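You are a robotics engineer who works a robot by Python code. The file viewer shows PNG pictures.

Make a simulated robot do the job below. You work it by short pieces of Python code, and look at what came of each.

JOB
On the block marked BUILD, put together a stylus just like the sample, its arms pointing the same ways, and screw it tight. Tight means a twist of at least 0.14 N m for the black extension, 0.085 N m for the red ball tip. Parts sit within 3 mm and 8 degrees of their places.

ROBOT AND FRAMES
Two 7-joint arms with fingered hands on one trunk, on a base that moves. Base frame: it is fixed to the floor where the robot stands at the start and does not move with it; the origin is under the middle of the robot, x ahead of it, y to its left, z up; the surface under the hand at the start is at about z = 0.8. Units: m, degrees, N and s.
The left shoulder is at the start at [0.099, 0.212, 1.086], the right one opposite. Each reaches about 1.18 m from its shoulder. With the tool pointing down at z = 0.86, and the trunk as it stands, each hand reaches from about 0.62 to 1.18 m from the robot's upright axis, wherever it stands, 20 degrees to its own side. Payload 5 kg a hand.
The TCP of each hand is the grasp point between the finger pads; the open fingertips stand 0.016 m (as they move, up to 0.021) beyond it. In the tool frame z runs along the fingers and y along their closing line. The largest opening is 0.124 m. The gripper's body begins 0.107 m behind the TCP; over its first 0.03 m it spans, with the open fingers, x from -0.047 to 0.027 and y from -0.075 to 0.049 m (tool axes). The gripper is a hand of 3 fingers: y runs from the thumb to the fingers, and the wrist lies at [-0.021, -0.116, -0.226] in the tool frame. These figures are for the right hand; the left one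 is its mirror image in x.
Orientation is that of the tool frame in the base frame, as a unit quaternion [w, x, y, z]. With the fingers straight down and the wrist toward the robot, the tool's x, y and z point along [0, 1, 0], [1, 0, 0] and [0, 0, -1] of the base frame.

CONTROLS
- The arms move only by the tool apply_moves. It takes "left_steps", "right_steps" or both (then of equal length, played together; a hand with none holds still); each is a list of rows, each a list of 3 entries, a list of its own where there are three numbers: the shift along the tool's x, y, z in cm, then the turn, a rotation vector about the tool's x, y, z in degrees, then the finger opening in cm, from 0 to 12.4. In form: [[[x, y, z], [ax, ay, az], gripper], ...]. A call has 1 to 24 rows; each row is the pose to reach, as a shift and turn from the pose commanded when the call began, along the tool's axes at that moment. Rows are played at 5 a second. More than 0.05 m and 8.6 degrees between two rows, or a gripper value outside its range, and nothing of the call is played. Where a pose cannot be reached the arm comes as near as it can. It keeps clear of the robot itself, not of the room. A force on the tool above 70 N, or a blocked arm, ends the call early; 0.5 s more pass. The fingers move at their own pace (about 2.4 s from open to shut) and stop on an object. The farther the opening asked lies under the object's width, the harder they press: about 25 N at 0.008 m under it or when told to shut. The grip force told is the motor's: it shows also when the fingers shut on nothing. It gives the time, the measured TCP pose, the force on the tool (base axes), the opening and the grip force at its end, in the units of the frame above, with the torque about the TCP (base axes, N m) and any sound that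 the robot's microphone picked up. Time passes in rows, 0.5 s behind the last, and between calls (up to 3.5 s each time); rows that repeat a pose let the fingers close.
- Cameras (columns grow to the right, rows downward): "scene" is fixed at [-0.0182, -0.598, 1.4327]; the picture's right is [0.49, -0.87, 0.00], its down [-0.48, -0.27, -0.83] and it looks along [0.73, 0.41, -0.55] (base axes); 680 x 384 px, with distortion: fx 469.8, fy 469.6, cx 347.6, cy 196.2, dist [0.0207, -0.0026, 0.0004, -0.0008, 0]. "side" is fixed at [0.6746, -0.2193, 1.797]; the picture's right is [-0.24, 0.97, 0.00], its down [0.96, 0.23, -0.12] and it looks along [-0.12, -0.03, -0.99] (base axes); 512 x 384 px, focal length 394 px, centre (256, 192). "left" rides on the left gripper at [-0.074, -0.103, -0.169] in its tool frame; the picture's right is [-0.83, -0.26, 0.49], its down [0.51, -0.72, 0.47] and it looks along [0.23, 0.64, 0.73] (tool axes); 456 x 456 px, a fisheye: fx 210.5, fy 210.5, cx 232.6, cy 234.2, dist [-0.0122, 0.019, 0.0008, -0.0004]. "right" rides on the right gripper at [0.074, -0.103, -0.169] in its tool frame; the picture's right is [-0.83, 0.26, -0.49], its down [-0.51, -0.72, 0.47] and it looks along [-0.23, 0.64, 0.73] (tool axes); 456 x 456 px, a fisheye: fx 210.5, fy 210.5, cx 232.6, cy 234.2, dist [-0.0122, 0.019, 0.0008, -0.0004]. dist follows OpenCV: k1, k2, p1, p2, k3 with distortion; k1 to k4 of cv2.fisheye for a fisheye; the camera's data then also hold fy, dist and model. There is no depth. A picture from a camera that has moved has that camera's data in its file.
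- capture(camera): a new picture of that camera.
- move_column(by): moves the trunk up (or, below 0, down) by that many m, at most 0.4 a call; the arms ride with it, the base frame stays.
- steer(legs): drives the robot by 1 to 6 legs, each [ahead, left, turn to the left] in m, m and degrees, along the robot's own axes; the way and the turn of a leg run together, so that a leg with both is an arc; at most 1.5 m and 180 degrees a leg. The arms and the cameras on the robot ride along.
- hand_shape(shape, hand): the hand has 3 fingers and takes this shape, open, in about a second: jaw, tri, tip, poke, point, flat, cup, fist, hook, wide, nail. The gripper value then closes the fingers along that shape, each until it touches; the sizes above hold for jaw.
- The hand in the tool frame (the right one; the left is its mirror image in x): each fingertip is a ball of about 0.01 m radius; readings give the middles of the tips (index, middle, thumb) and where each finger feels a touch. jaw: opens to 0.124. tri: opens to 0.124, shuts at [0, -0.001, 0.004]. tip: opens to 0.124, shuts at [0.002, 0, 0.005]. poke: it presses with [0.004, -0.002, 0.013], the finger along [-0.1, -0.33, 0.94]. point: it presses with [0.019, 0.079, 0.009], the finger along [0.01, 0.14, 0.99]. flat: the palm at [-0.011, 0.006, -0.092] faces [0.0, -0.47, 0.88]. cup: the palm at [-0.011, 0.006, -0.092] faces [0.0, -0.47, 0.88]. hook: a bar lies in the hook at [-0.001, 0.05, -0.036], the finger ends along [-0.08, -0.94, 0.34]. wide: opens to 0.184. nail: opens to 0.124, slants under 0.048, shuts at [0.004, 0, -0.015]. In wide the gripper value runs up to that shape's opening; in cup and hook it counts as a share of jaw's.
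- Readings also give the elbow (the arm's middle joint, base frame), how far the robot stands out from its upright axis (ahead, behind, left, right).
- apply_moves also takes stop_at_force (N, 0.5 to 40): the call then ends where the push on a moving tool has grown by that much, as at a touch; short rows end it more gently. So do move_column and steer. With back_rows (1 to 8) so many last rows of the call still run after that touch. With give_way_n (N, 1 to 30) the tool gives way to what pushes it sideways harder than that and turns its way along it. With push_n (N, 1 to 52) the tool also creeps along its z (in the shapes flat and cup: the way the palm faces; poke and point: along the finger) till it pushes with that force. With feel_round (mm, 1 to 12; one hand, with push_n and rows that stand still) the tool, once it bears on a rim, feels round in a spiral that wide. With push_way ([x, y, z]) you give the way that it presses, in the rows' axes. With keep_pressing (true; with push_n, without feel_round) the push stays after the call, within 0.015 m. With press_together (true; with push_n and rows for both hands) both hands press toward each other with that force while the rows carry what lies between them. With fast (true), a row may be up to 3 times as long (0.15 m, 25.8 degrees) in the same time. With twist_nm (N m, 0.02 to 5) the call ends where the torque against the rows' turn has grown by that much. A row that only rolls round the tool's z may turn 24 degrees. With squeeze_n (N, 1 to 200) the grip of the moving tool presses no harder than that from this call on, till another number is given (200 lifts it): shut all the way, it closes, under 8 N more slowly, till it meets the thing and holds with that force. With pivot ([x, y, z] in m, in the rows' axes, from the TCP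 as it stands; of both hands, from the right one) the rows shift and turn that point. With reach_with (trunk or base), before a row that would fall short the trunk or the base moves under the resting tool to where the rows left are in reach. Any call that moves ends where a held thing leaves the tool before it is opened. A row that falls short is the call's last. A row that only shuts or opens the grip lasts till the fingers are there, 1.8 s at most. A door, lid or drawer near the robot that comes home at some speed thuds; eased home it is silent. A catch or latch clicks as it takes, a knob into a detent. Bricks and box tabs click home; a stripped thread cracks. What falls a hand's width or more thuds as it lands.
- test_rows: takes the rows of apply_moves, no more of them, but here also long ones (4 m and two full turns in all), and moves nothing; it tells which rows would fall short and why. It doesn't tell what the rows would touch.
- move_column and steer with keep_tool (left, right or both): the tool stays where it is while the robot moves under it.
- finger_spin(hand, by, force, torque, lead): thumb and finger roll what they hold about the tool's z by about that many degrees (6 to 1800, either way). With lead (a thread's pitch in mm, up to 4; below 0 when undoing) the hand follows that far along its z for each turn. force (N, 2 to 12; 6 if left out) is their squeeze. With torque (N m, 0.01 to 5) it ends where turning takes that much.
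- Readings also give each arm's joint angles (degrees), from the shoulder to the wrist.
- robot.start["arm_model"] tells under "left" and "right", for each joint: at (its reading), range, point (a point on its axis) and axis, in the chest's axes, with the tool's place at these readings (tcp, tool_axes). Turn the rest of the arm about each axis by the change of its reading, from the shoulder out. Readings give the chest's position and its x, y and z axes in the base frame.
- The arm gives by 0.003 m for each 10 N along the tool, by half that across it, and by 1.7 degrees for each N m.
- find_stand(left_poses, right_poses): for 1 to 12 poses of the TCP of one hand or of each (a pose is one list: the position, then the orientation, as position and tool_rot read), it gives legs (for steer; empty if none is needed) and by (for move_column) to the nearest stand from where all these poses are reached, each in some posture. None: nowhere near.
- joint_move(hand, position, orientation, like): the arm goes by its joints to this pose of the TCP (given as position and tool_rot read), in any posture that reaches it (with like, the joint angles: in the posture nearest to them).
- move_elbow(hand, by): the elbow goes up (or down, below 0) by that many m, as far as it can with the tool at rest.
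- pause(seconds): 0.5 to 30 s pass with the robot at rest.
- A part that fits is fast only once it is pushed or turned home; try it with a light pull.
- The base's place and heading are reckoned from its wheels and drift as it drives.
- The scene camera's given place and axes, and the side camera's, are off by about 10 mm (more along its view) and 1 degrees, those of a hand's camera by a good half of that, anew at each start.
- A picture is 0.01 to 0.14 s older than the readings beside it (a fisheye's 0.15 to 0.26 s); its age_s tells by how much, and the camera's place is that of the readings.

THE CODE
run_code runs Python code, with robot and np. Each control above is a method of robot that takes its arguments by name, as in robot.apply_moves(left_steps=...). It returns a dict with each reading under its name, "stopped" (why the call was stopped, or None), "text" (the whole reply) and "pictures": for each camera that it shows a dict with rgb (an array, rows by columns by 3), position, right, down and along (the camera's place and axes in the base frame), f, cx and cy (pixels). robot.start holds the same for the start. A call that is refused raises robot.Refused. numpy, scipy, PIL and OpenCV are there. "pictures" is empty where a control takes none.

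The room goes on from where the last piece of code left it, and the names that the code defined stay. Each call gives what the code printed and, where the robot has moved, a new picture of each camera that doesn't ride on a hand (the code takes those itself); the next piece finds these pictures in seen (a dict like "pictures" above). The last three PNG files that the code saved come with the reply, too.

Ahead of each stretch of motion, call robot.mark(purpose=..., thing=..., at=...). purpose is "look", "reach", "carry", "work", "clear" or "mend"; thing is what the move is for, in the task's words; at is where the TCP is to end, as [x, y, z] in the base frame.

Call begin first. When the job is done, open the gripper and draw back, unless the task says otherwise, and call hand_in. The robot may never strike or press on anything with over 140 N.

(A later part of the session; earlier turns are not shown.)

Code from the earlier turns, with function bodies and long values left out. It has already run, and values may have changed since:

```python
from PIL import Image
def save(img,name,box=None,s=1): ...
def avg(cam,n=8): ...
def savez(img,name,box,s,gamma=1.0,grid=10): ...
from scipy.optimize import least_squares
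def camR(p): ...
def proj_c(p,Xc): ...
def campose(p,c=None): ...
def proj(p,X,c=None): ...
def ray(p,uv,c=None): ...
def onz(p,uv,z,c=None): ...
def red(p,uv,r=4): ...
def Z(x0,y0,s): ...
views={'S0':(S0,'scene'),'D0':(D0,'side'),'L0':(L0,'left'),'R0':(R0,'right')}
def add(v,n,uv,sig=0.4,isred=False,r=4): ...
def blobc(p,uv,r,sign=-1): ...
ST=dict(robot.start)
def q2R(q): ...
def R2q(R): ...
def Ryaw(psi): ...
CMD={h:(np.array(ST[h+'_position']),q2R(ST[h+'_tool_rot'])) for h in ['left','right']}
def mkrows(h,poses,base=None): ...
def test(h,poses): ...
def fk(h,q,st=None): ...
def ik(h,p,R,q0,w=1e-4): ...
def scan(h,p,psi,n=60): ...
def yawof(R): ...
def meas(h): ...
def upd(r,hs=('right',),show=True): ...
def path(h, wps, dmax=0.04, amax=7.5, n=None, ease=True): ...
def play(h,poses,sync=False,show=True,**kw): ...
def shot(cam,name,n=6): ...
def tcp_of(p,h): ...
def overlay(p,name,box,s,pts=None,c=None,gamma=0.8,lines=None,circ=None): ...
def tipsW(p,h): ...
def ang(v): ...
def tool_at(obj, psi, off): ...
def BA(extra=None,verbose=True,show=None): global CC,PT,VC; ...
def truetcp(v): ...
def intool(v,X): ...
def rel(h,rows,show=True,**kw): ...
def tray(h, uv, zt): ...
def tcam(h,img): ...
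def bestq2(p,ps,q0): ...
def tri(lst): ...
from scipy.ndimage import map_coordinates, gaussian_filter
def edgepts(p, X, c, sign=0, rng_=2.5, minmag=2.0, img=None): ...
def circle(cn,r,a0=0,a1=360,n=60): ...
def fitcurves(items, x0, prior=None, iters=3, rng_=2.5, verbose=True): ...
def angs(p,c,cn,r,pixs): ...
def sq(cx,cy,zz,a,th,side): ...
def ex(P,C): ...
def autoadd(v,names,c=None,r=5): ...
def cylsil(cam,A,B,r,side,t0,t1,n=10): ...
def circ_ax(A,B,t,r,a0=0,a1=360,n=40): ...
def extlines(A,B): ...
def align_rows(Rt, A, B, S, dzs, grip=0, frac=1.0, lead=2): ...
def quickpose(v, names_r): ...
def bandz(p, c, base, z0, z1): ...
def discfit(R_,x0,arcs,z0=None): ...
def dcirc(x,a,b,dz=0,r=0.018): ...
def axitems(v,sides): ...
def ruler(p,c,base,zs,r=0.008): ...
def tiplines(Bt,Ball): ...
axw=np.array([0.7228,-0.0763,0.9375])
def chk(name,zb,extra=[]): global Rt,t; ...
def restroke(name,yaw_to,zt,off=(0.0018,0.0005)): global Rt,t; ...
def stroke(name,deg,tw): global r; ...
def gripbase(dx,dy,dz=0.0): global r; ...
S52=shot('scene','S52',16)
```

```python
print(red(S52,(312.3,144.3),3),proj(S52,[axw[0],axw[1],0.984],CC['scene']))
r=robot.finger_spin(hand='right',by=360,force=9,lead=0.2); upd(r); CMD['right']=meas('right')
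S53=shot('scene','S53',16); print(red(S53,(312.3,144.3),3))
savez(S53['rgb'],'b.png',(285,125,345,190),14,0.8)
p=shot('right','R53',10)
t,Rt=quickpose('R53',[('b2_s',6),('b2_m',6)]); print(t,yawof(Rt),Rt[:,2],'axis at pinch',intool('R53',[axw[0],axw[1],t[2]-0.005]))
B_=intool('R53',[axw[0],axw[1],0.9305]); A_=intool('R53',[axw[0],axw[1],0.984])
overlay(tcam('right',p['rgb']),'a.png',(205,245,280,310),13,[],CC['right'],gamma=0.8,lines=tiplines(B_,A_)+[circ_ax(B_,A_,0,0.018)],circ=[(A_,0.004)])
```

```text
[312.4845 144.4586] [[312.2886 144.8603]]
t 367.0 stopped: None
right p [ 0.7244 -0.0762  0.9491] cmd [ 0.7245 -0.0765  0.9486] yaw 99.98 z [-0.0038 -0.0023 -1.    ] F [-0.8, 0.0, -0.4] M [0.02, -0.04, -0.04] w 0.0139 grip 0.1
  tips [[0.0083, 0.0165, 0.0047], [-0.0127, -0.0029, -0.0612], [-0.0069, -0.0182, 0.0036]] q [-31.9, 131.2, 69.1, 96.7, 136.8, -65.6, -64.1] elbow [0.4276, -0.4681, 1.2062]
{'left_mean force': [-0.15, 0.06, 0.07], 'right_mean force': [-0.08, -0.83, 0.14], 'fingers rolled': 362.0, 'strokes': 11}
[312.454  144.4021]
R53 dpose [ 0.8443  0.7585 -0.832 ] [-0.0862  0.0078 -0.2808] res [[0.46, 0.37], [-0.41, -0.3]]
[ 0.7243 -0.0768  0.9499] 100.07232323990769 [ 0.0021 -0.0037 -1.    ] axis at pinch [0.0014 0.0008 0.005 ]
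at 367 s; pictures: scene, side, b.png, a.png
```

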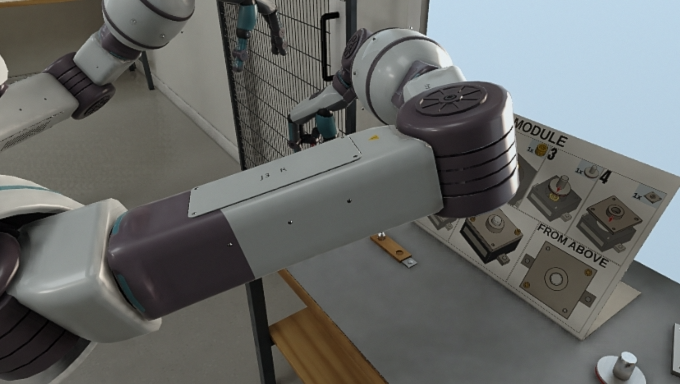

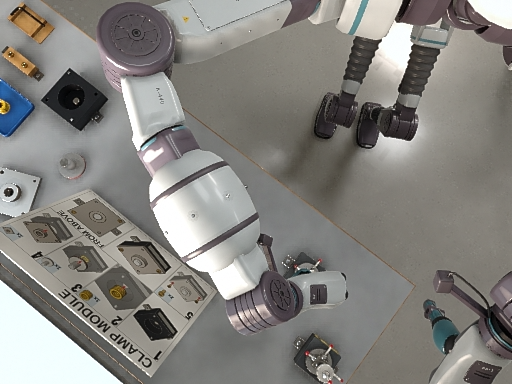

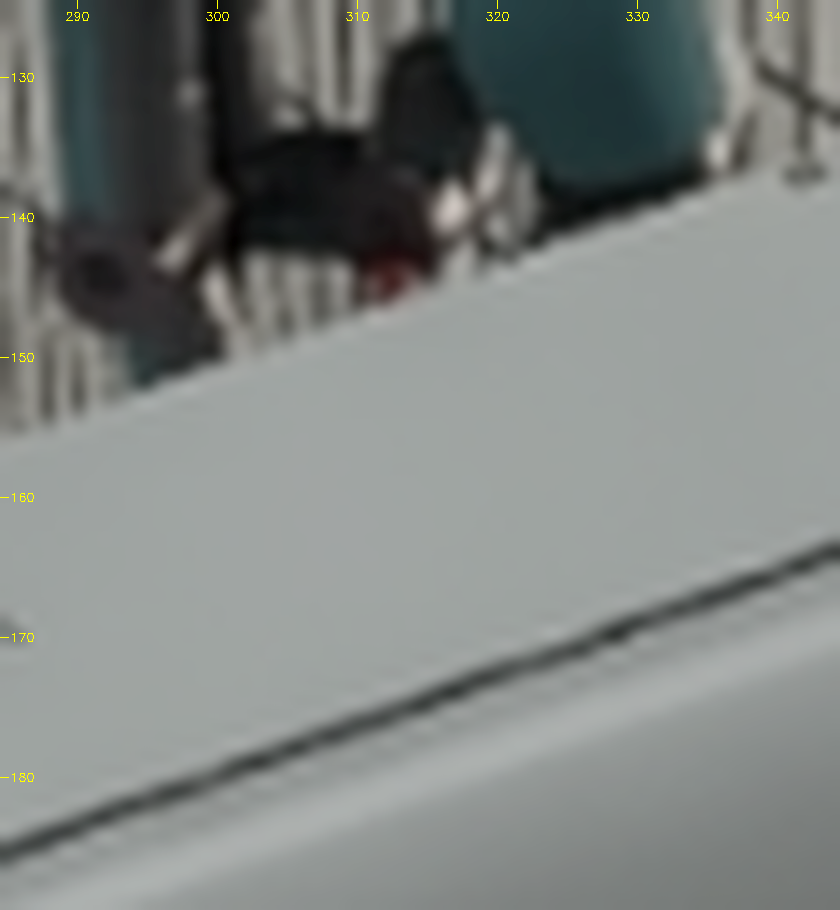

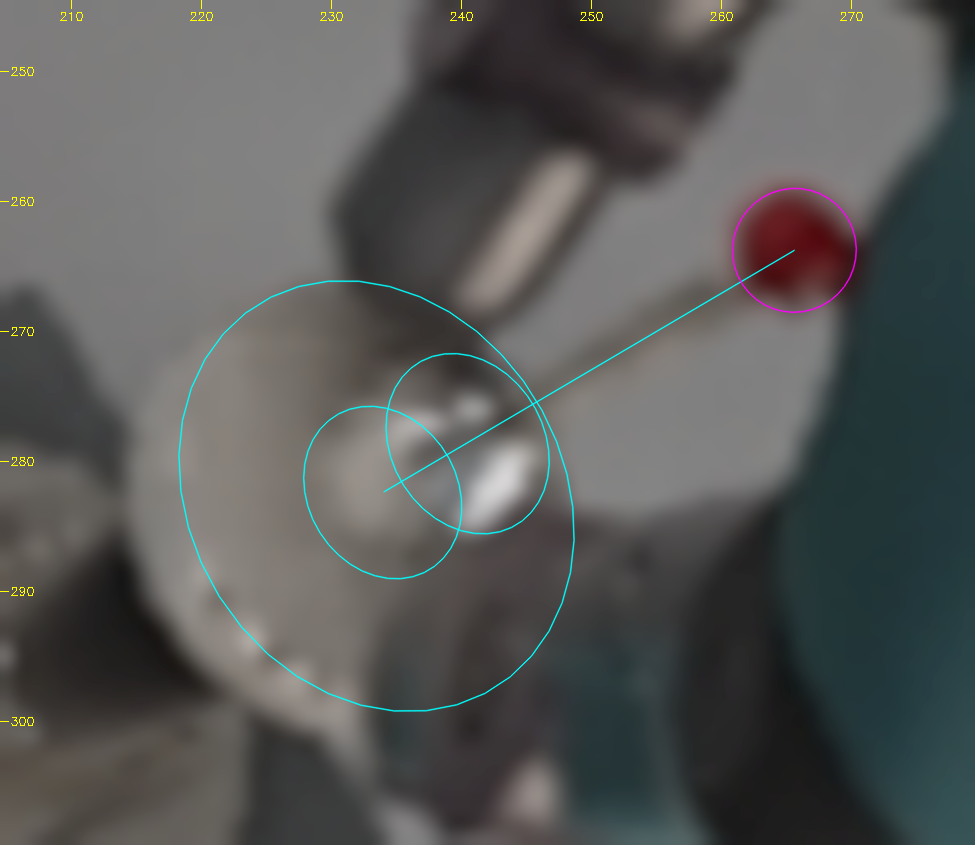

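```python
def ballfit(p,u0,r0=4.0):
    im=p['rgb'].astype(float); x,y=int(round(u0[0])),int(round(u0[1])); R=8
    w=im[y-R:y+R+1,x-R:x+R+1]; g=(w[...,1]+w[...,2])/2; redn=(w[...,0]-g)/(w[...,0]+g+10)
    G=gaussian_filter(im[...,1],0.3)
    # edge of the ball against the plain grey on its upper-left side, in the green channel
    pts=[]
    for th in np.radians(np.linspace(175,300,20)):
        s=np.arange(2,7,0.05); v=map_coordinates(G,[u0[1]+s*np.sin(th),u0[0]+s*np.cos(th)],order=3); d=np.gradient(v); j=np.argmax(d); pts.append([u0[0]+s[j]*np.cos(th),u0[1]+s[j]*np.sin(th)])
    pts=np.array(pts); s=least_squares(lambda c:np.linalg.norm(pts-c,axis=1)-r0,np.array(u0),loss='soft_l1',f_scale=0.2); return s.x
def shift(a,b,box):
    x0,y0,x1,y1=box; A=a[y0:y1,x0:x1].astype(float).mean(2); B=b.astype(float).mean(2); yy,xx=np.mgrid[y0:y1,x0:x1]
    def f(d):
        v=map_coordinates(B,[yy+d[1],xx+d[0]],order=3); v=(v-v.mean())/v.std(); return (v-(A-A.mean())/A.std()).ravel()
    return least_squares(f,[0.01,0.01],diff_step=None,x_scale=0.1).x
Ra,Rb=views['R52'][0],views['R53'][0]
print('ball',ballfit(Ra,(265.8,263.7)),ballfit(Rb,(265.8,263.7)),red(Ra,(265.8,263.7),7),red(Rb,(265.8,263.7),7))
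print('disc/ext edge',shift(Ra['rgb'],Rb['rgb'],(204,268,222,302)),'block',shift(Ra['rgb'],Rb['rgb'],(160,255,212,330)))
print('px per mm down',proj(tcam('right',Ra['rgb']),[[0.0015,0.0005,-0.034]],CC['right'])-proj(tcam('right',Ra['rgb']),[[0.0015,0.0005,-0.035]],CC['right']))
# height history from ball against the disc's lower rim
for v in ['R40','R41','R42','R43','R46','R48','R50','R52','R53']:
    p=views[v][0]; T=tcam('right',p['rgb']); c0=intool(v,[axw[0],axw[1],0.9235]); b0=intool(v,[axw[0],axw[1],0.984]); ax_=(c0-b0)/np.linalg.norm(c0-b0)
    x=fitcurves([(T,CC['right'],lambda x:circ_ax(c0+[x[0],x[1],0],c0+[x[0],x[1],0]+ax_,0,0.018,-75,-15,16),0),(T,CC['right'],lambda x:circ_ax(c0+[x[0],x[1],0],c0+[x[0],x[1],0]+ax_,0,0.018,-5,15,6),0)],[0,0],prior=lambda x:x/0.001,verbose=False,rng_=1.8)
    u=proj(T,b0,CC['right'])[0]; ub=ballfit(p,u); dv=proj(T,b0-ax_*0.001,CC['right'])[0]-u
    u2=proj(T,b0+[x[0],x[1],0],CC['right'])[0]
    print(v,'z by pose %.2f'%((ub-u)@dv/(dv@dv)),'by disc %.2f'%((ub-u2)@dv/(dv@dv)),x*1000)
```

```text
ball [265.3517 263.4174] [265.3302 263.2629] [265.5484 263.1625] [265.3786 263.2718]
disc/ext edge [ 0.26   -0.0632] block [ 0.1773 -0.1335]
px per mm down [[-0.7207  0.4409]]
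R40 z by pose 3.17 by disc 3.48 [0.6158 0.068 ]
R41 z by pose 1.08 by disc 1.05 [-0.3013 -0.187 ]
R42 z by pose 0.34 by disc 0.21 [-0.9973 -0.5437]
R43 z by pose -0.05 by disc 0.93 [-0.1097 -1.3227]
R46 z by pose 0.74 by disc 1.21 [ 0.3141 -0.3406]
R48 z by pose 0.38 by disc 0.99 [ 0.1101 -0.6842]
R50 z by pose 0.22 by disc 0.82 [ 0.755  -0.1791]
R52 z by pose -0.33 by disc 0.98 [ 1.0332 -0.857 ]
R53 z by pose 0.03 by disc 1.09 [ 0.9722 -0.5907]
at 367 s; pictures: none, as the robot has not moved
```

```python
def fullpose(v):
    p,h=views[v]; c0=VC.get(v,CC[h]).copy()
    cs=[PT[k].copy() for k in ('b_near','b_left','b_back','b_right')]
    return p,c0
# block model from its corners, then a pose per view from block edges, plate rim and the star's balls
bcen=np.mean([PT[k] for k in ('b_near','b_left','b_back','b_right')],0); print(bcen)
def strip(vs,name,box,s=7):
    ims=[]
    for v in vs:
        p=views[v][0]; c=VC[v]
        L=[circle([axw[0],axw[1],z_],r_) for z_,r_ in [(0.9235,0.018),(0.873,0.009)]]+[sq(0.7229,-0.076,0.8625,0.025,np.radians(155.3),None)]+[[PT[k] for k in ('b_near','b_left','b_back','b_right','b_near')]]
        overlay(p,'tmp.png',box,s,[PT[k] for k in ('b2_s','b2_m')],c,gamma=0.7,lines=L); ims.append(np.array(Image.open('tmp.png')))
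    Image.fromarray(np.hstack(ims)).save(name)
strip(['R46','R52'],'a.png',(155,245,245,345),7)
strip(['R48','R50'],'b.png',(155,245,245,345),7)
import os; os.remove('tmp.png')
```

```text
[ 0.7226 -0.0762  0.8372]
at 367 s; pictures: a.png, b.png
```

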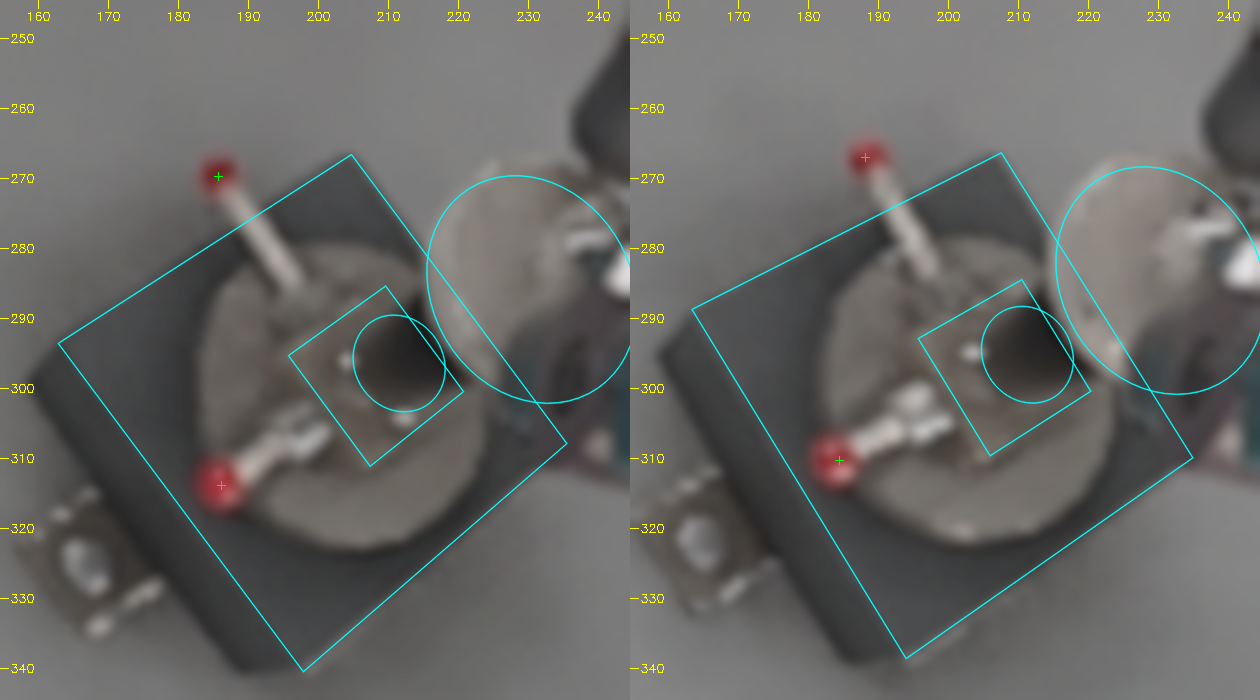

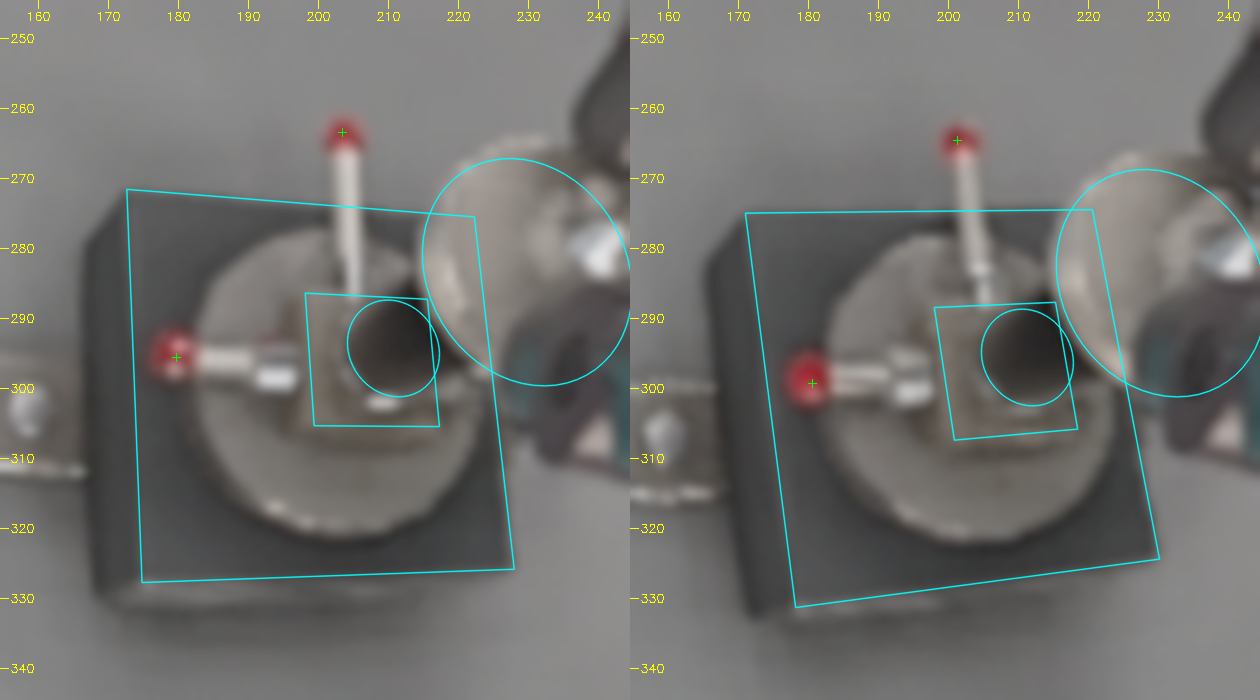

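```python
rows=[[[0,0,0],[0,0,0],1.8]]+[[[0,0.01,0.05],[0,0,0],0.0]]*4
r=rel('right',rows,squeeze_n=200); tc=r.get('right_touch')
if tc and tc[0] and tc[2] and tc[0][1]<0.011 and tc[2][1]>-0.010:
    rows=[[[0,0,0],[0,0,float(a)],0] for a in [2,6,11,16,21,26,31,35]]
    r=rel('right',rows,twist_nm=0.105,pivot=[0.0014,0.0004,0.005]); CMD['right']=meas('right')
R54=shot('right','R54',8)
overlay(tcam('right',R54['rgb']),'a.png',(205,245,280,310),13,[],CC['right'],gamma=0.8)
```

```text
t 369.0 stopped: None
right p [ 0.7235 -0.0765  0.949 ] cmd [ 0.7244 -0.0761  0.9486] yaw 99.87 z [-0.0016 -0.0042 -1.    ] F [-0.4, -0.2, -0.1] M [0.07, 0.01, -0.03] w 0.0086 grip 25.2
  tips [[0.0035, 0.0133, 0.0049], [-0.0125, -0.0042, -0.0698], [-0.0006, -0.0151, 0.0031]] q [-31.9, 131.1, 69.1, 96.7, 136.8, -65.5, -64.1] elbow [0.4281, -0.4701, 1.2075]
{'left_mean force': [0.02, 0.06, -0.28], 'right_mean force': [-0.14, -0.51, -0.01], 'right_touch': [[0.0032, 0.0068, 0.006], None, [-0.0005, -0.0066, 0.0028]], "right joints allow a turn about the tool's z of": [180.0, -70.0]}
t 371.3 stopped: None
right p [ 0.7244 -0.078   0.9489] cmd [ 0.7244 -0.0761  0.9486] yaw 64.93 z [-0.0004 -0.002  -1.    ] F [2.5, -1.3, -0.1] M [0.02, 0.01, 0.03] w 0.0089 grip 24.9
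  tips [[0.0044, 0.0118, 0.0046], [-0.0136, -0.0017, -0.0704], [-0.002, -0.013, 0.0031]] q [-21.6, 126.9, 58.2, 108.6, 120.5, -44.7, -23.2] elbow [0.3798, -0.4932, 1.2426]
{'right_touch': [[0.0027, 0.0069, 0.0047], None, [-0.0002, -0.0071, 0.0032]], "right joints allow a turn about the tool's z of": [140.0, -110.0]}
at 371 s; pictures: scene, side, a.png
```

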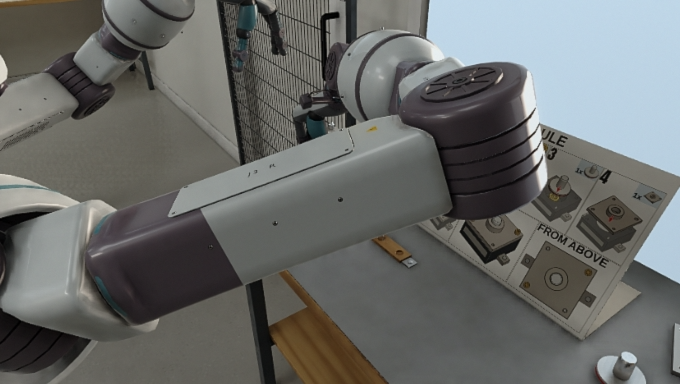

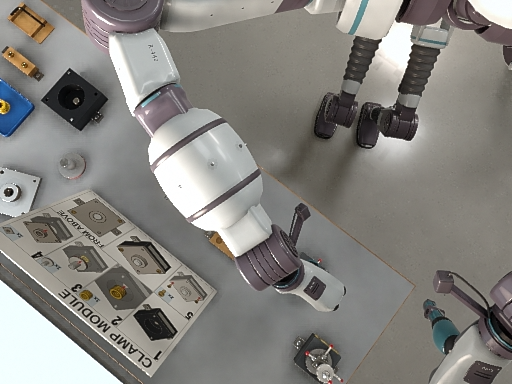

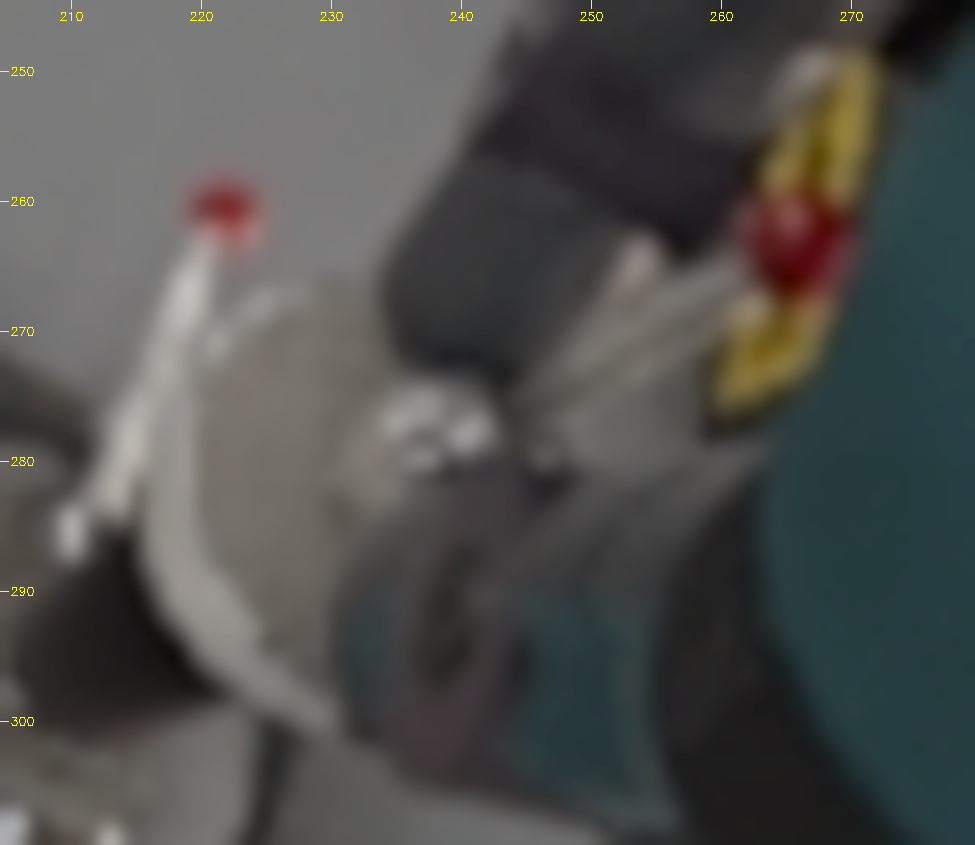

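```python
import inspect
print(ST.get('text','')[:2500] if isinstance(ST,dict) else ST)
p=robot.capture(camera='right')
print(p.keys())
pr=p['pictures']['right']
savez(pr['rgb'],'r_now.png',(100,100,356,356),4,0.8)
ps=robot.capture(camera='scene')['pictures']['scene']
savez(ps['rgb'],'s_now.png',(200,60,520,300),3,0.8)
```

```text
clock: 0.0
left_position: [0.7735, 0.0144, 1.1307]
left_tool_rot: [0.0, 0.708, 0.707, 0.001]
left_ft_force: [-0.9, 0.2, -0.6]
left_moment: [0.04, -0.01, -0.01]
left_gripper_width: 0.1236
left_finger_force: 0.0
left_shape: jaw
left_fingertips: [[-0.0087, 0.0711, 0.0039], [0.0161, 0.0707, 0.0042], [-0.0002, -0.0722, 0.0023]]
left_joint angles: [121.0, 20.8, -48.0, 100.2, 51.7, -115.2, 55.6]
left_elbow: [0.5562, 0.3542, 1.0722]
right_position: [0.5133, -0.597, 1.0908]
right_tool_rot: [0.0, 0.707, 0.707, 0.0]
right_ft_force: [-0.4, 0.8, -0.5]
right_moment: [-0.01, 0.02, -0.05]
right_gripper_width: 0.1238
right_finger_force: 0.0
right_shape: jaw
right_fingertips: [[0.0095, 0.0708, 0.0031], [-0.016, 0.0724, 0.0058], [0.0008, -0.0721, 0.0019]]
right_joint angles: [31.9, 74.1, 51.5, 115.3, 83.0, -103.2, 12.9]
right_elbow: [0.1121, -0.6774, 0.9826]
trunk travel left (down, up): [-0.275, 0.288]
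robot x, y, heading: [-0.0022, -0.0022, 0.1]
stands out: [0.87, 0.297, 0.447, 0.756]
chest position: [0.0838, -0.0011, 1.099]
chest axes: [[0.8074, 0.0, -0.59], [0.0, 1.0, 0.0], [0.59, 0.0, 0.8074]]
dict_keys(['stopped', 'text', 'taken', 'pictures'])
at 371 s; pictures: r_now.png, s_now.png
```

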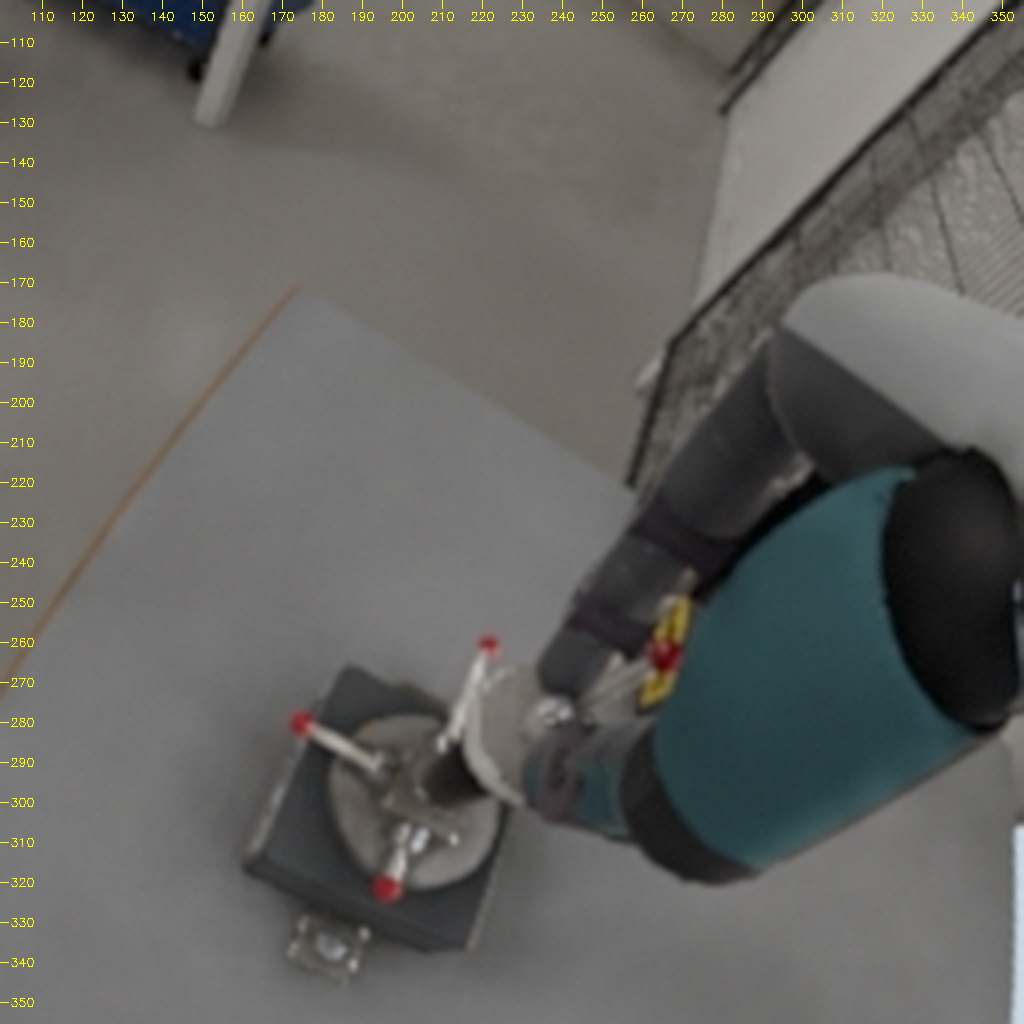

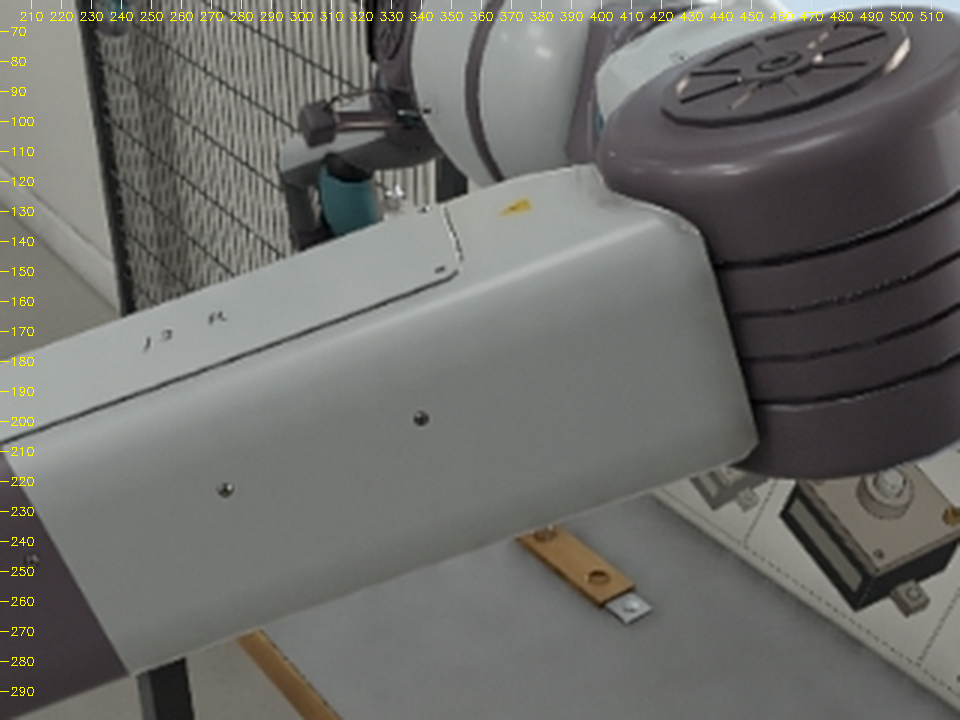

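```python
robot.mark(purpose='work',thing='red ball tip',at=[float(axw[0]),float(axw[1]),0.9485])
restroke('t60',115,0.9485)
print({k:ST[k] for k in ST if k.startswith('right_')})
```

```text
11
every row is in reach
right fingertips at the last pose, as now bent (base frame): [[0.715, -0.067, 0.942], [0.737, -0.072, 1.018], [0.732, -0.088, 0.944]]
t 374.8 stopped: None
right p [ 0.7229 -0.0757  0.9476] cmd [ 0.7246 -0.076   0.9485] yaw 115.07 z [-0.005  -0.0052 -1.    ] F [0.0, -0.5, -0.3] M [0.03, -0.01, 0.01] w 0.0194 grip 0.1
  tips [[0.0013, 0.0187, 0.0055], [-0.0137, -0.0042, -0.0573], [-0.0006, -0.0206, 0.0043]] q [-34.7, 134.5, 71.6, 91.9, 139.5, -75.5, -77.5] elbow [0.4492, -0.4514, 1.1976]
{'left_mean force': [-0.11, -0.14, 0.04], 'right_mean force': [-0.02, -0.38, 0.09], "right joints allow a turn about the tool's z of": [190.0, -60.0]}
t60 dpose [ 0.1601  0.1715 -0.6529] [ 0.0682 -0.1416 -0.2801] res [[0.56, 0.55], [-0.72, -0.62]]
[ 0.7245 -0.0757  0.9471] 115.342117156948 [-0.0036 -0.0044 -1.    ] axis at pinch [0.0017 0.0002 0.005 ]
{'right_position': [0.7229, -0.0757, 0.9476], 'right_tool_rot': [-0.003, -0.217, 0.976, -0.002], 'right_ft_force': [0.0, -0.5, -0.3], 'right_moment': [0.03, -0.01, 0.01], 'right_gripper_width': 0.0194, 'right_finger_force': 0.1, 'right_shape': 'tip', 'right_fingertips': [[0.0013, 0.0187, 0.0055], [-0.0137, -0.0042, -0.0573], [-0.0006, -0.0206, 0.0043]], 'right_joint angles': [-34.7, 134.5, 71.6, 91.9, 139.5, -75.5, -77.5], 'right_elbow': [0.4492, -0.4514, 1.1976], 'right_touch': [[0.0027, 0.0069, 0.0047], None, [-0.0002, -0.0071, 0.0032]], 'right_mean force': [-0.02, -0.38, 0.09]}
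at 375 s; pictures: scene, side, a.png
```

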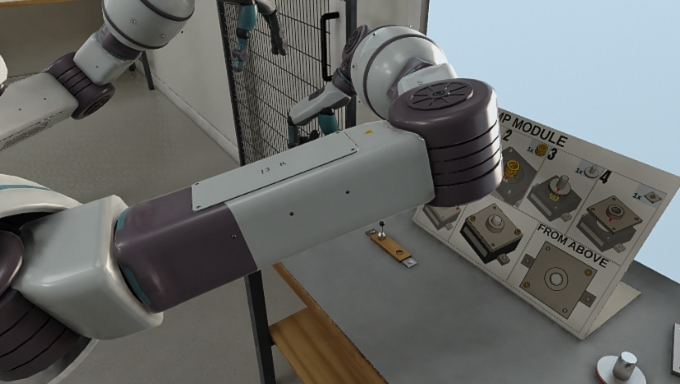

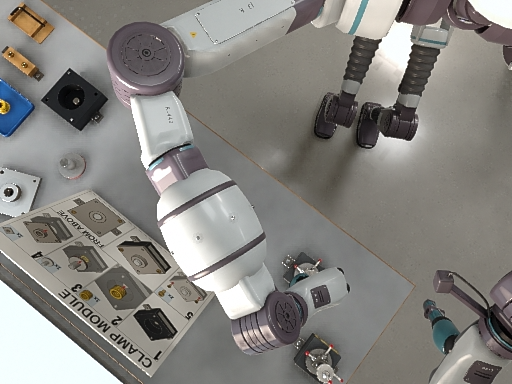

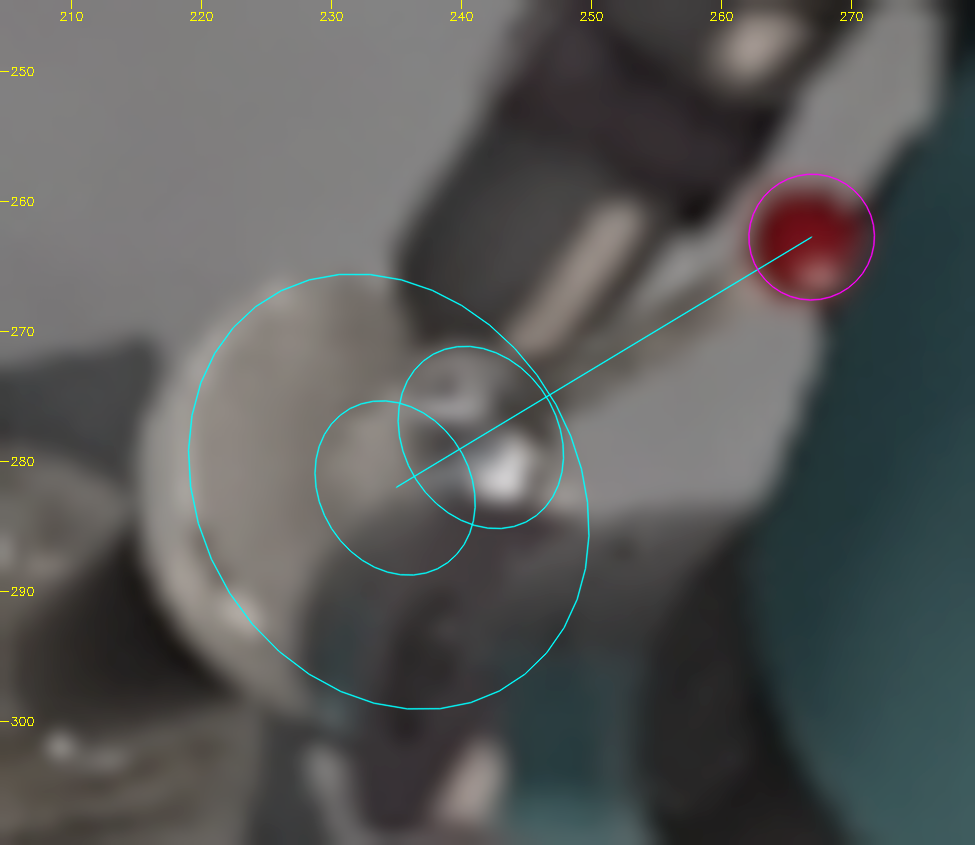

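```python
r=robot.finger_spin(hand='right',by=360,force=12,torque=0.12,lead=0.2)
print(r['stopped']); print(r['text'])
upd(r)
CMD['right']=meas('right')
```

```text
the twist at the wrist rose to the torque asked for
clock: 398.6
left_position: [0.7838, 0.0928, 1.1304]
left_tool_rot: [0.0, 0.708, 0.707, 0.001]
left_ft_force: [-1.5, -0.7, 0.5]
left_mean force: [-0.07, 0.02, -0.17]
left_moment: [-0.02, 0.01, 0.03]
left_gripper_width: 0.1236
left_finger_force: 0.0
left_shape: jaw
left_fingertips: [[-0.0087, 0.0711, 0.0039], [0.0161, 0.0707, 0.0042], [-0.0002, -0.0722, 0.0023]]
left_joint angles: [120.3, 21.0, -48.2, 100.4, 51.6, -114.8, 55.7]
left_elbow: [0.5609, 0.4379, 1.0718]
right_position: [0.7242, -0.0778, 0.9455]
right_tool_rot: [-0.002, 0.1, 0.995, 0.012]
right_ft_force: [-0.6, 0.4, 0.1]
right_mean force: [1.18, -0.15, 0.31]
right_moment: [-0.02, 0.03, 0.02]
right_gripper_width: 0.0212
right_finger_force: 0.1
right_shape: tip
right_fingertips: [[0.0018, 0.0208, 0.006], [-0.0123, -0.0035, -0.057], [0.0002, -0.0203, 0.0031]]
right_joint angles: [-26.7, 127.3, 62.9, 103.9, 130.4, -51.1, -43.0]
right_elbow: [0.394, -0.4945, 1.222]
trunk travel left (down, up): [-0.28, 0.283]
robot x, y, heading: [0.0104, 0.0791, -0.1]
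stands out: [0.87, 0.297, 0.448, 0.666]
chest position: [0.0914, 0.079, 1.1037]
chest axes: [[0.8101, -0.0007, -0.5863], [0.0008, 1.0, 0.0], [0.5863, -0.0005, 0.8101]]
fingers rolled: 103.0
strokes: 4
stopped: the twist at the wrist rose to the torque asked for
t 398.6 stopped: the twist at the wrist rose to the torque asked for
right p [ 0.7242 -0.0778  0.9455] cmd [ 0.7246 -0.076   0.9485] yaw 78.52 z [-0.0016  0.0243 -0.9997] F [-0.6, 0.4, 0.1] M [-0.02, 0.03, 0.02] w 0.0212 grip 0.1
  tips [[0.0018, 0.0208, 0.006], [-0.0123, -0.0035, -0.057], [0.0002, -0.0203, 0.0031]] q [-26.7, 127.3, 62.9, 103.9, 130.4, -51.1, -43.0] elbow [0.394, -0.4945, 1.222]
{'left_mean force': [-0.07, 0.02, -0.17], 'right_mean force': [1.18, -0.15, 0.31], 'fingers rolled': 103.0, 'strokes': 4}
at 399 s; pictures: scene, side
```

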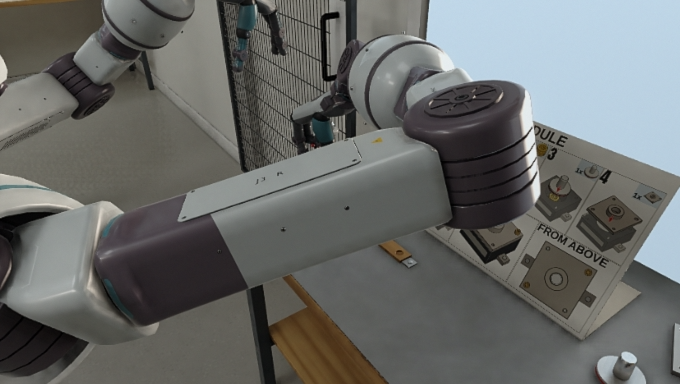

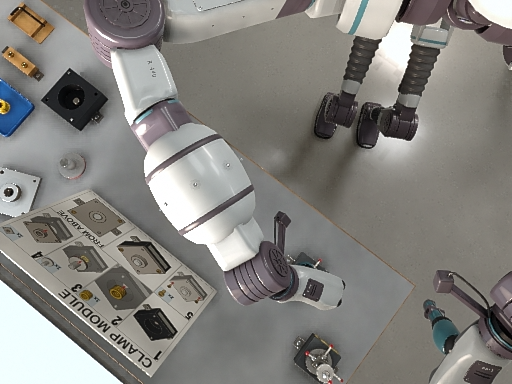

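```python
names=[k for k,v in globals().items() if isinstance(v,dict) and ('fingers rolled' in v or ('text' in v and isinstance(v['text'],str) and 'fingers rolled' in v['text']))]
print(names)
for k in names:
    v=globals()[k]; print(k,v.get('clock'),v.get('right_gripper_width'),v.get('right_position'),v.get('fingers rolled'),v.get('stopped'))
import dis
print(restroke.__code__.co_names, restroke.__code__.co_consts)
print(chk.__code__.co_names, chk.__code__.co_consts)
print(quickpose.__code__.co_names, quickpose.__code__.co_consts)
shot('right','t61')
print(quickpose('t61',[('b2_s',6),('b2_m',6)]))
try:
    chk('t61',0.984)
except Exception as e: print(e)
```

```text
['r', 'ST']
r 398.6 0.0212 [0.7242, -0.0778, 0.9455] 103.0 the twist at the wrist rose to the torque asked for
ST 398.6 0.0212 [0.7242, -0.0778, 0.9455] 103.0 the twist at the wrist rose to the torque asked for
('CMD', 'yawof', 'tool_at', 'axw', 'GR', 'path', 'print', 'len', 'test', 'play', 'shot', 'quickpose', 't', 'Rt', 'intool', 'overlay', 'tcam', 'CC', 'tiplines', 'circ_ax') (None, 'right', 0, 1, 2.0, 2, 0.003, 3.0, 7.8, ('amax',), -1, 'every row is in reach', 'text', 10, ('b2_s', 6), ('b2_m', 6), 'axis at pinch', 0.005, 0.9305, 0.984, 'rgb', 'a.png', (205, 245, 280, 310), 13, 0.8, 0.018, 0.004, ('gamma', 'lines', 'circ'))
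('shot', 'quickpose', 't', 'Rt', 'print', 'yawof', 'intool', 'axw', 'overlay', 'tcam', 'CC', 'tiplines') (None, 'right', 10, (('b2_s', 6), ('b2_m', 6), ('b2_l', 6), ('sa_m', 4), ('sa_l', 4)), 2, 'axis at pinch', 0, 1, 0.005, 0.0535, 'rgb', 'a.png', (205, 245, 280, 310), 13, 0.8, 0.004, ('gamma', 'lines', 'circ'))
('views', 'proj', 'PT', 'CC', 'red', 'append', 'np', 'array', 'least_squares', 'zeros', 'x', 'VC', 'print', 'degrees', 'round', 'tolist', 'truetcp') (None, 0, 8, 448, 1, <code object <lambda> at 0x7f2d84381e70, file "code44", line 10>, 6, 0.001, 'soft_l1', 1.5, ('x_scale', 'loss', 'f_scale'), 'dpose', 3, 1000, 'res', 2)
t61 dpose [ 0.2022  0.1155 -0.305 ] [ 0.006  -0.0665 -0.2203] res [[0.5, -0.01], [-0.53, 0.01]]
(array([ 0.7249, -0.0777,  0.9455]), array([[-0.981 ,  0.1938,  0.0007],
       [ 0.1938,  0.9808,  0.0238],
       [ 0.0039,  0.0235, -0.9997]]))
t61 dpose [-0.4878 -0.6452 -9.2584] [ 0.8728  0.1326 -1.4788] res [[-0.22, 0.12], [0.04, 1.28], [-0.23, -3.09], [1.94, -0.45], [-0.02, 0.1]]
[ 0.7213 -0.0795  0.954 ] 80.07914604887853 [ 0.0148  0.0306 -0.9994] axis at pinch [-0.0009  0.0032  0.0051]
at 399 s; pictures: a.png
```

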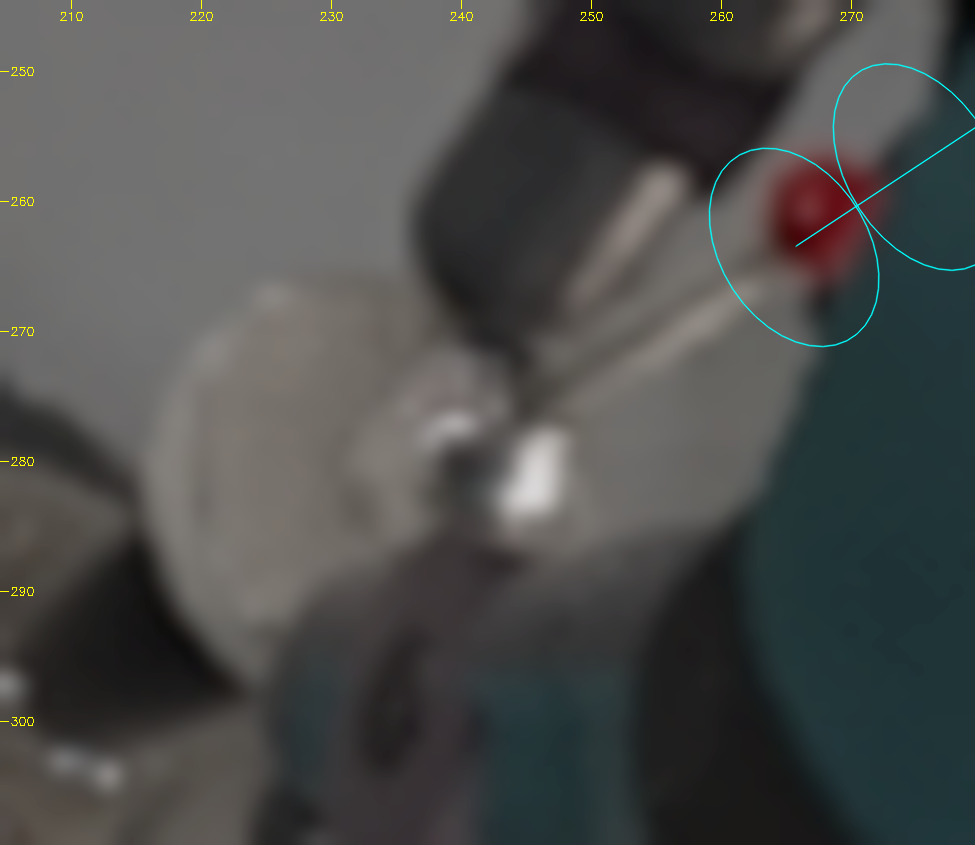

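```python
robot.mark(purpose='work',thing='red ball tip',at=[float(axw[0]),float(axw[1]),0.950])
restroke('t62',115,0.9503)
```

```text
9
every row is in reach
right fingertips at the last pose, as now bent (base frame): [[0.714, -0.058, 0.946], [0.737, -0.074, 1.008], [0.734, -0.095, 0.948]]
t 400.8 stopped: None
right p [ 0.725  -0.0762  0.9497] cmd [ 0.7246 -0.076   0.9503] yaw 115.07 z [ 0.0004 -0.002  -1.    ] F [0.4, -0.2, -0.1] M [0.01, 0.01, 0.01] w 0.0192 grip 0.0
  tips [[0.0018, 0.0208, 0.006], [-0.0128, -0.004, -0.0567], [0.0002, -0.0203, 0.0031]] q [-33.9, 134.6, 70.8, 91.8, 140.1, -75.2, -78.0] elbow [0.4501, -0.4511, 1.2067]
{'left_mean force': [-0.01, -0.54, 0.3], 'right_mean force': [-0.1, -0.07, -0.08], "right joints allow a turn about the tool's z of": [190.0, -60.0]}
t62 dpose [ 0.352   0.2481 -0.3037] [ 0.0425 -0.0823 -0.2733] res [[0.61, 0.31], [-0.69, -0.32]]
[ 0.7252 -0.0758  0.9515] 115.30574579621023 [ 0.0033  0.0001 -1.    ] axis at pinch [0.0023 0.0006 0.005 ]
at 401 s; pictures: scene, side, a.png
```

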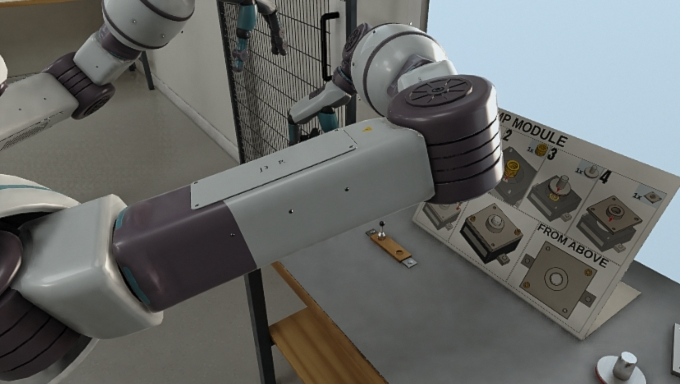

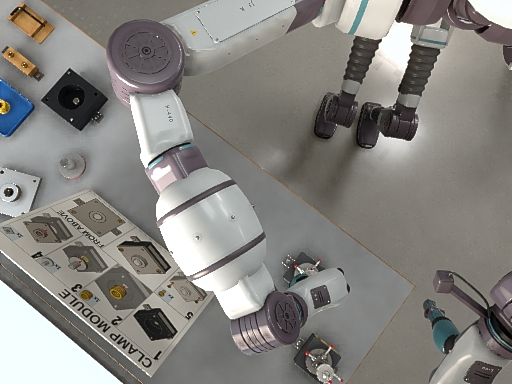

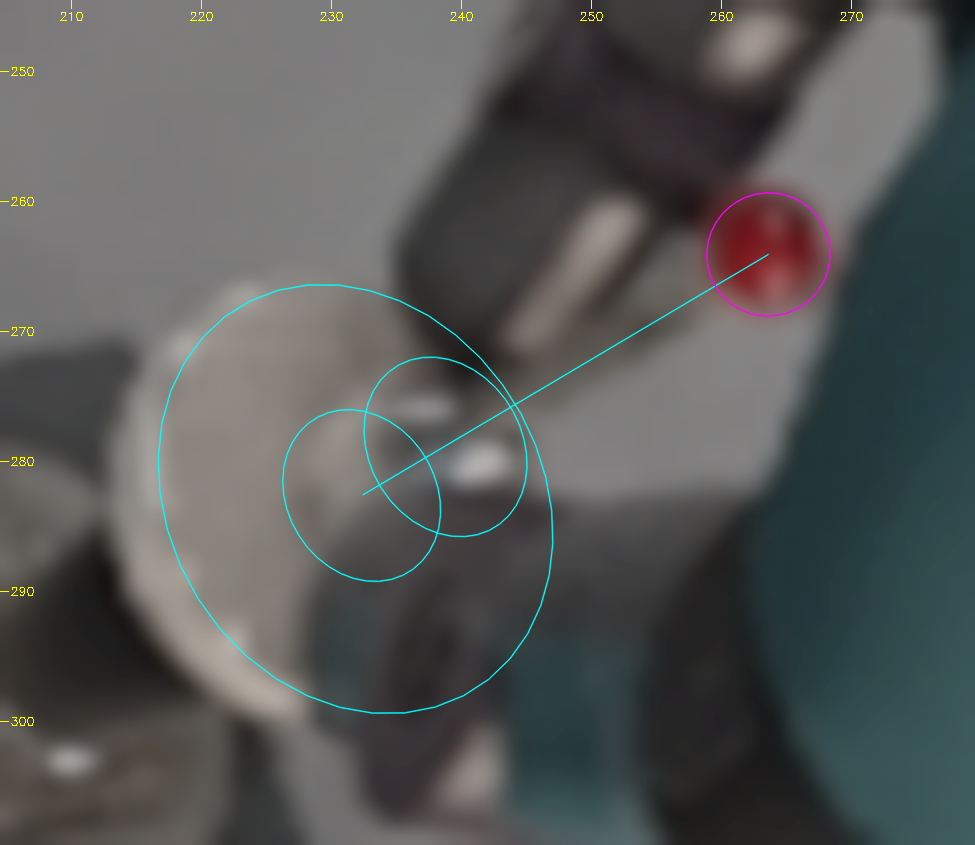

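```python
r=robot.finger_spin(hand='right',by=360,force=12,torque=0.12,lead=0.2)
r62=r
print(r['stopped']); print('\n'.join(l for l in r['text'].split('\n') if not l.startswith('left')))
upd(r)
CMD['right']=meas('right')
```

```text
None
clock: 425.4
right_position: [0.725, -0.076, 0.9494]
right_tool_rot: [0.0, -0.217, 0.976, -0.001]
right_ft_force: [0.2, 0.8, -0.3]
right_mean force: [0.37, 0.79, 0.2]
right_moment: [0.01, 0.03, -0.03]
right_gripper_width: 0.013
right_finger_force: 0.0
right_shape: tip
right_fingertips: [[0.0103, 0.0147, 0.005], [-0.013, -0.0043, -0.0606], [-0.0073, -0.0153, 0.0035]]
right_joint angles: [-34.0, 134.6, 70.8, 91.8, 140.0, -75.1, -78.0]
right_elbow: [0.4483, -0.4479, 1.2053]
trunk travel left (down, up): [-0.28, 0.283]
robot x, y, heading: [0.0104, 0.0791, -0.1]
stands out: [0.87, 0.296, 0.448, 0.62]
chest position: [0.0914, 0.079, 1.1037]
chest axes: [[0.8101, -0.0007, -0.5863], [0.0008, 1.0, 0.0], [0.5863, -0.0005, 0.8101]]
fingers rolled: 368.0
strokes: 11
t 425.4 stopped: None
right p [ 0.725  -0.076   0.9494] cmd [ 0.7246 -0.076   0.9503] yaw 115.07 z [ 0.0004 -0.002  -1.    ] F [0.2, 0.8, -0.3] M [0.01, 0.03, -0.03] w 0.013 grip 0.0
  tips [[0.0103, 0.0147, 0.005], [-0.013, -0.0043, -0.0606], [-0.0073, -0.0153, 0.0035]] q [-34.0, 134.6, 70.8, 91.8, 140.0, -75.1, -78.0] elbow [0.4483, -0.4479, 1.2053]
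{'left_mean force': [0.23, -0.15, 0.05], 'right_mean force': [0.37, 0.79, 0.2], 'fingers rolled': 368.0, 'strokes': 11}
at 425 s; pictures: scene, side
```

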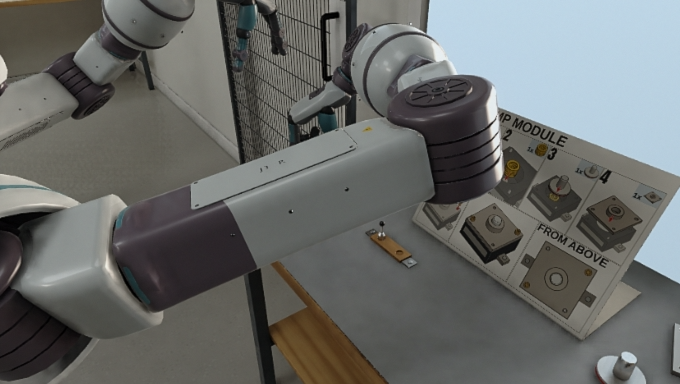

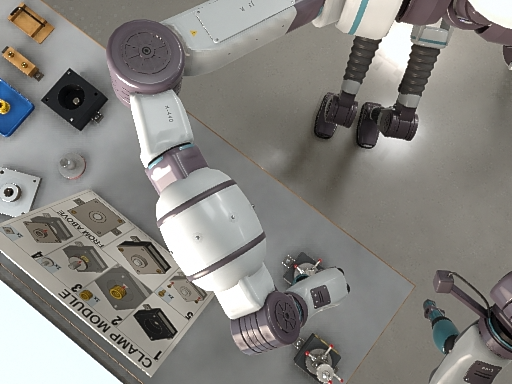

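```python
shot('right','t63',12)
print(list(views.keys())[-25:])
from PIL import Image
def crop(n,box=(205,245,280,310),s=9,g=0.8):
    im=np.clip(views[n]['rgb'].astype(float)/255,0,1)**g
    im=Image.fromarray((im*255).astype(np.uint8)).crop(box)
    return im.resize((im.width*s,im.height*s),Image.BICUBIC)
ims=[crop(n) for n in ('t60','t61','t62','t63')]
W,H=ims[0].size
o=Image.new('RGB',(2*W,2*H))
for i,im in enumerate(ims): o.paste(im,((i%2)*W,(i//2)*H))
o.save('cmp.png')
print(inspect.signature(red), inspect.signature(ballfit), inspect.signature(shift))
```

```text
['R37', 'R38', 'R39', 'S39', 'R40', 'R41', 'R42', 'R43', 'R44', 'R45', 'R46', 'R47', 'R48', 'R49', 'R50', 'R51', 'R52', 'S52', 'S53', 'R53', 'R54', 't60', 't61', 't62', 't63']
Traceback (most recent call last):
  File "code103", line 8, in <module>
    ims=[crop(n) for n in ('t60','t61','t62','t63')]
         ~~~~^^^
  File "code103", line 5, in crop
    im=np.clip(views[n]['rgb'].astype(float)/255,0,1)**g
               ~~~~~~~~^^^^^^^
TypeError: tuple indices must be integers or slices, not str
at 425 s; pictures: none, as the robot has not moved
```

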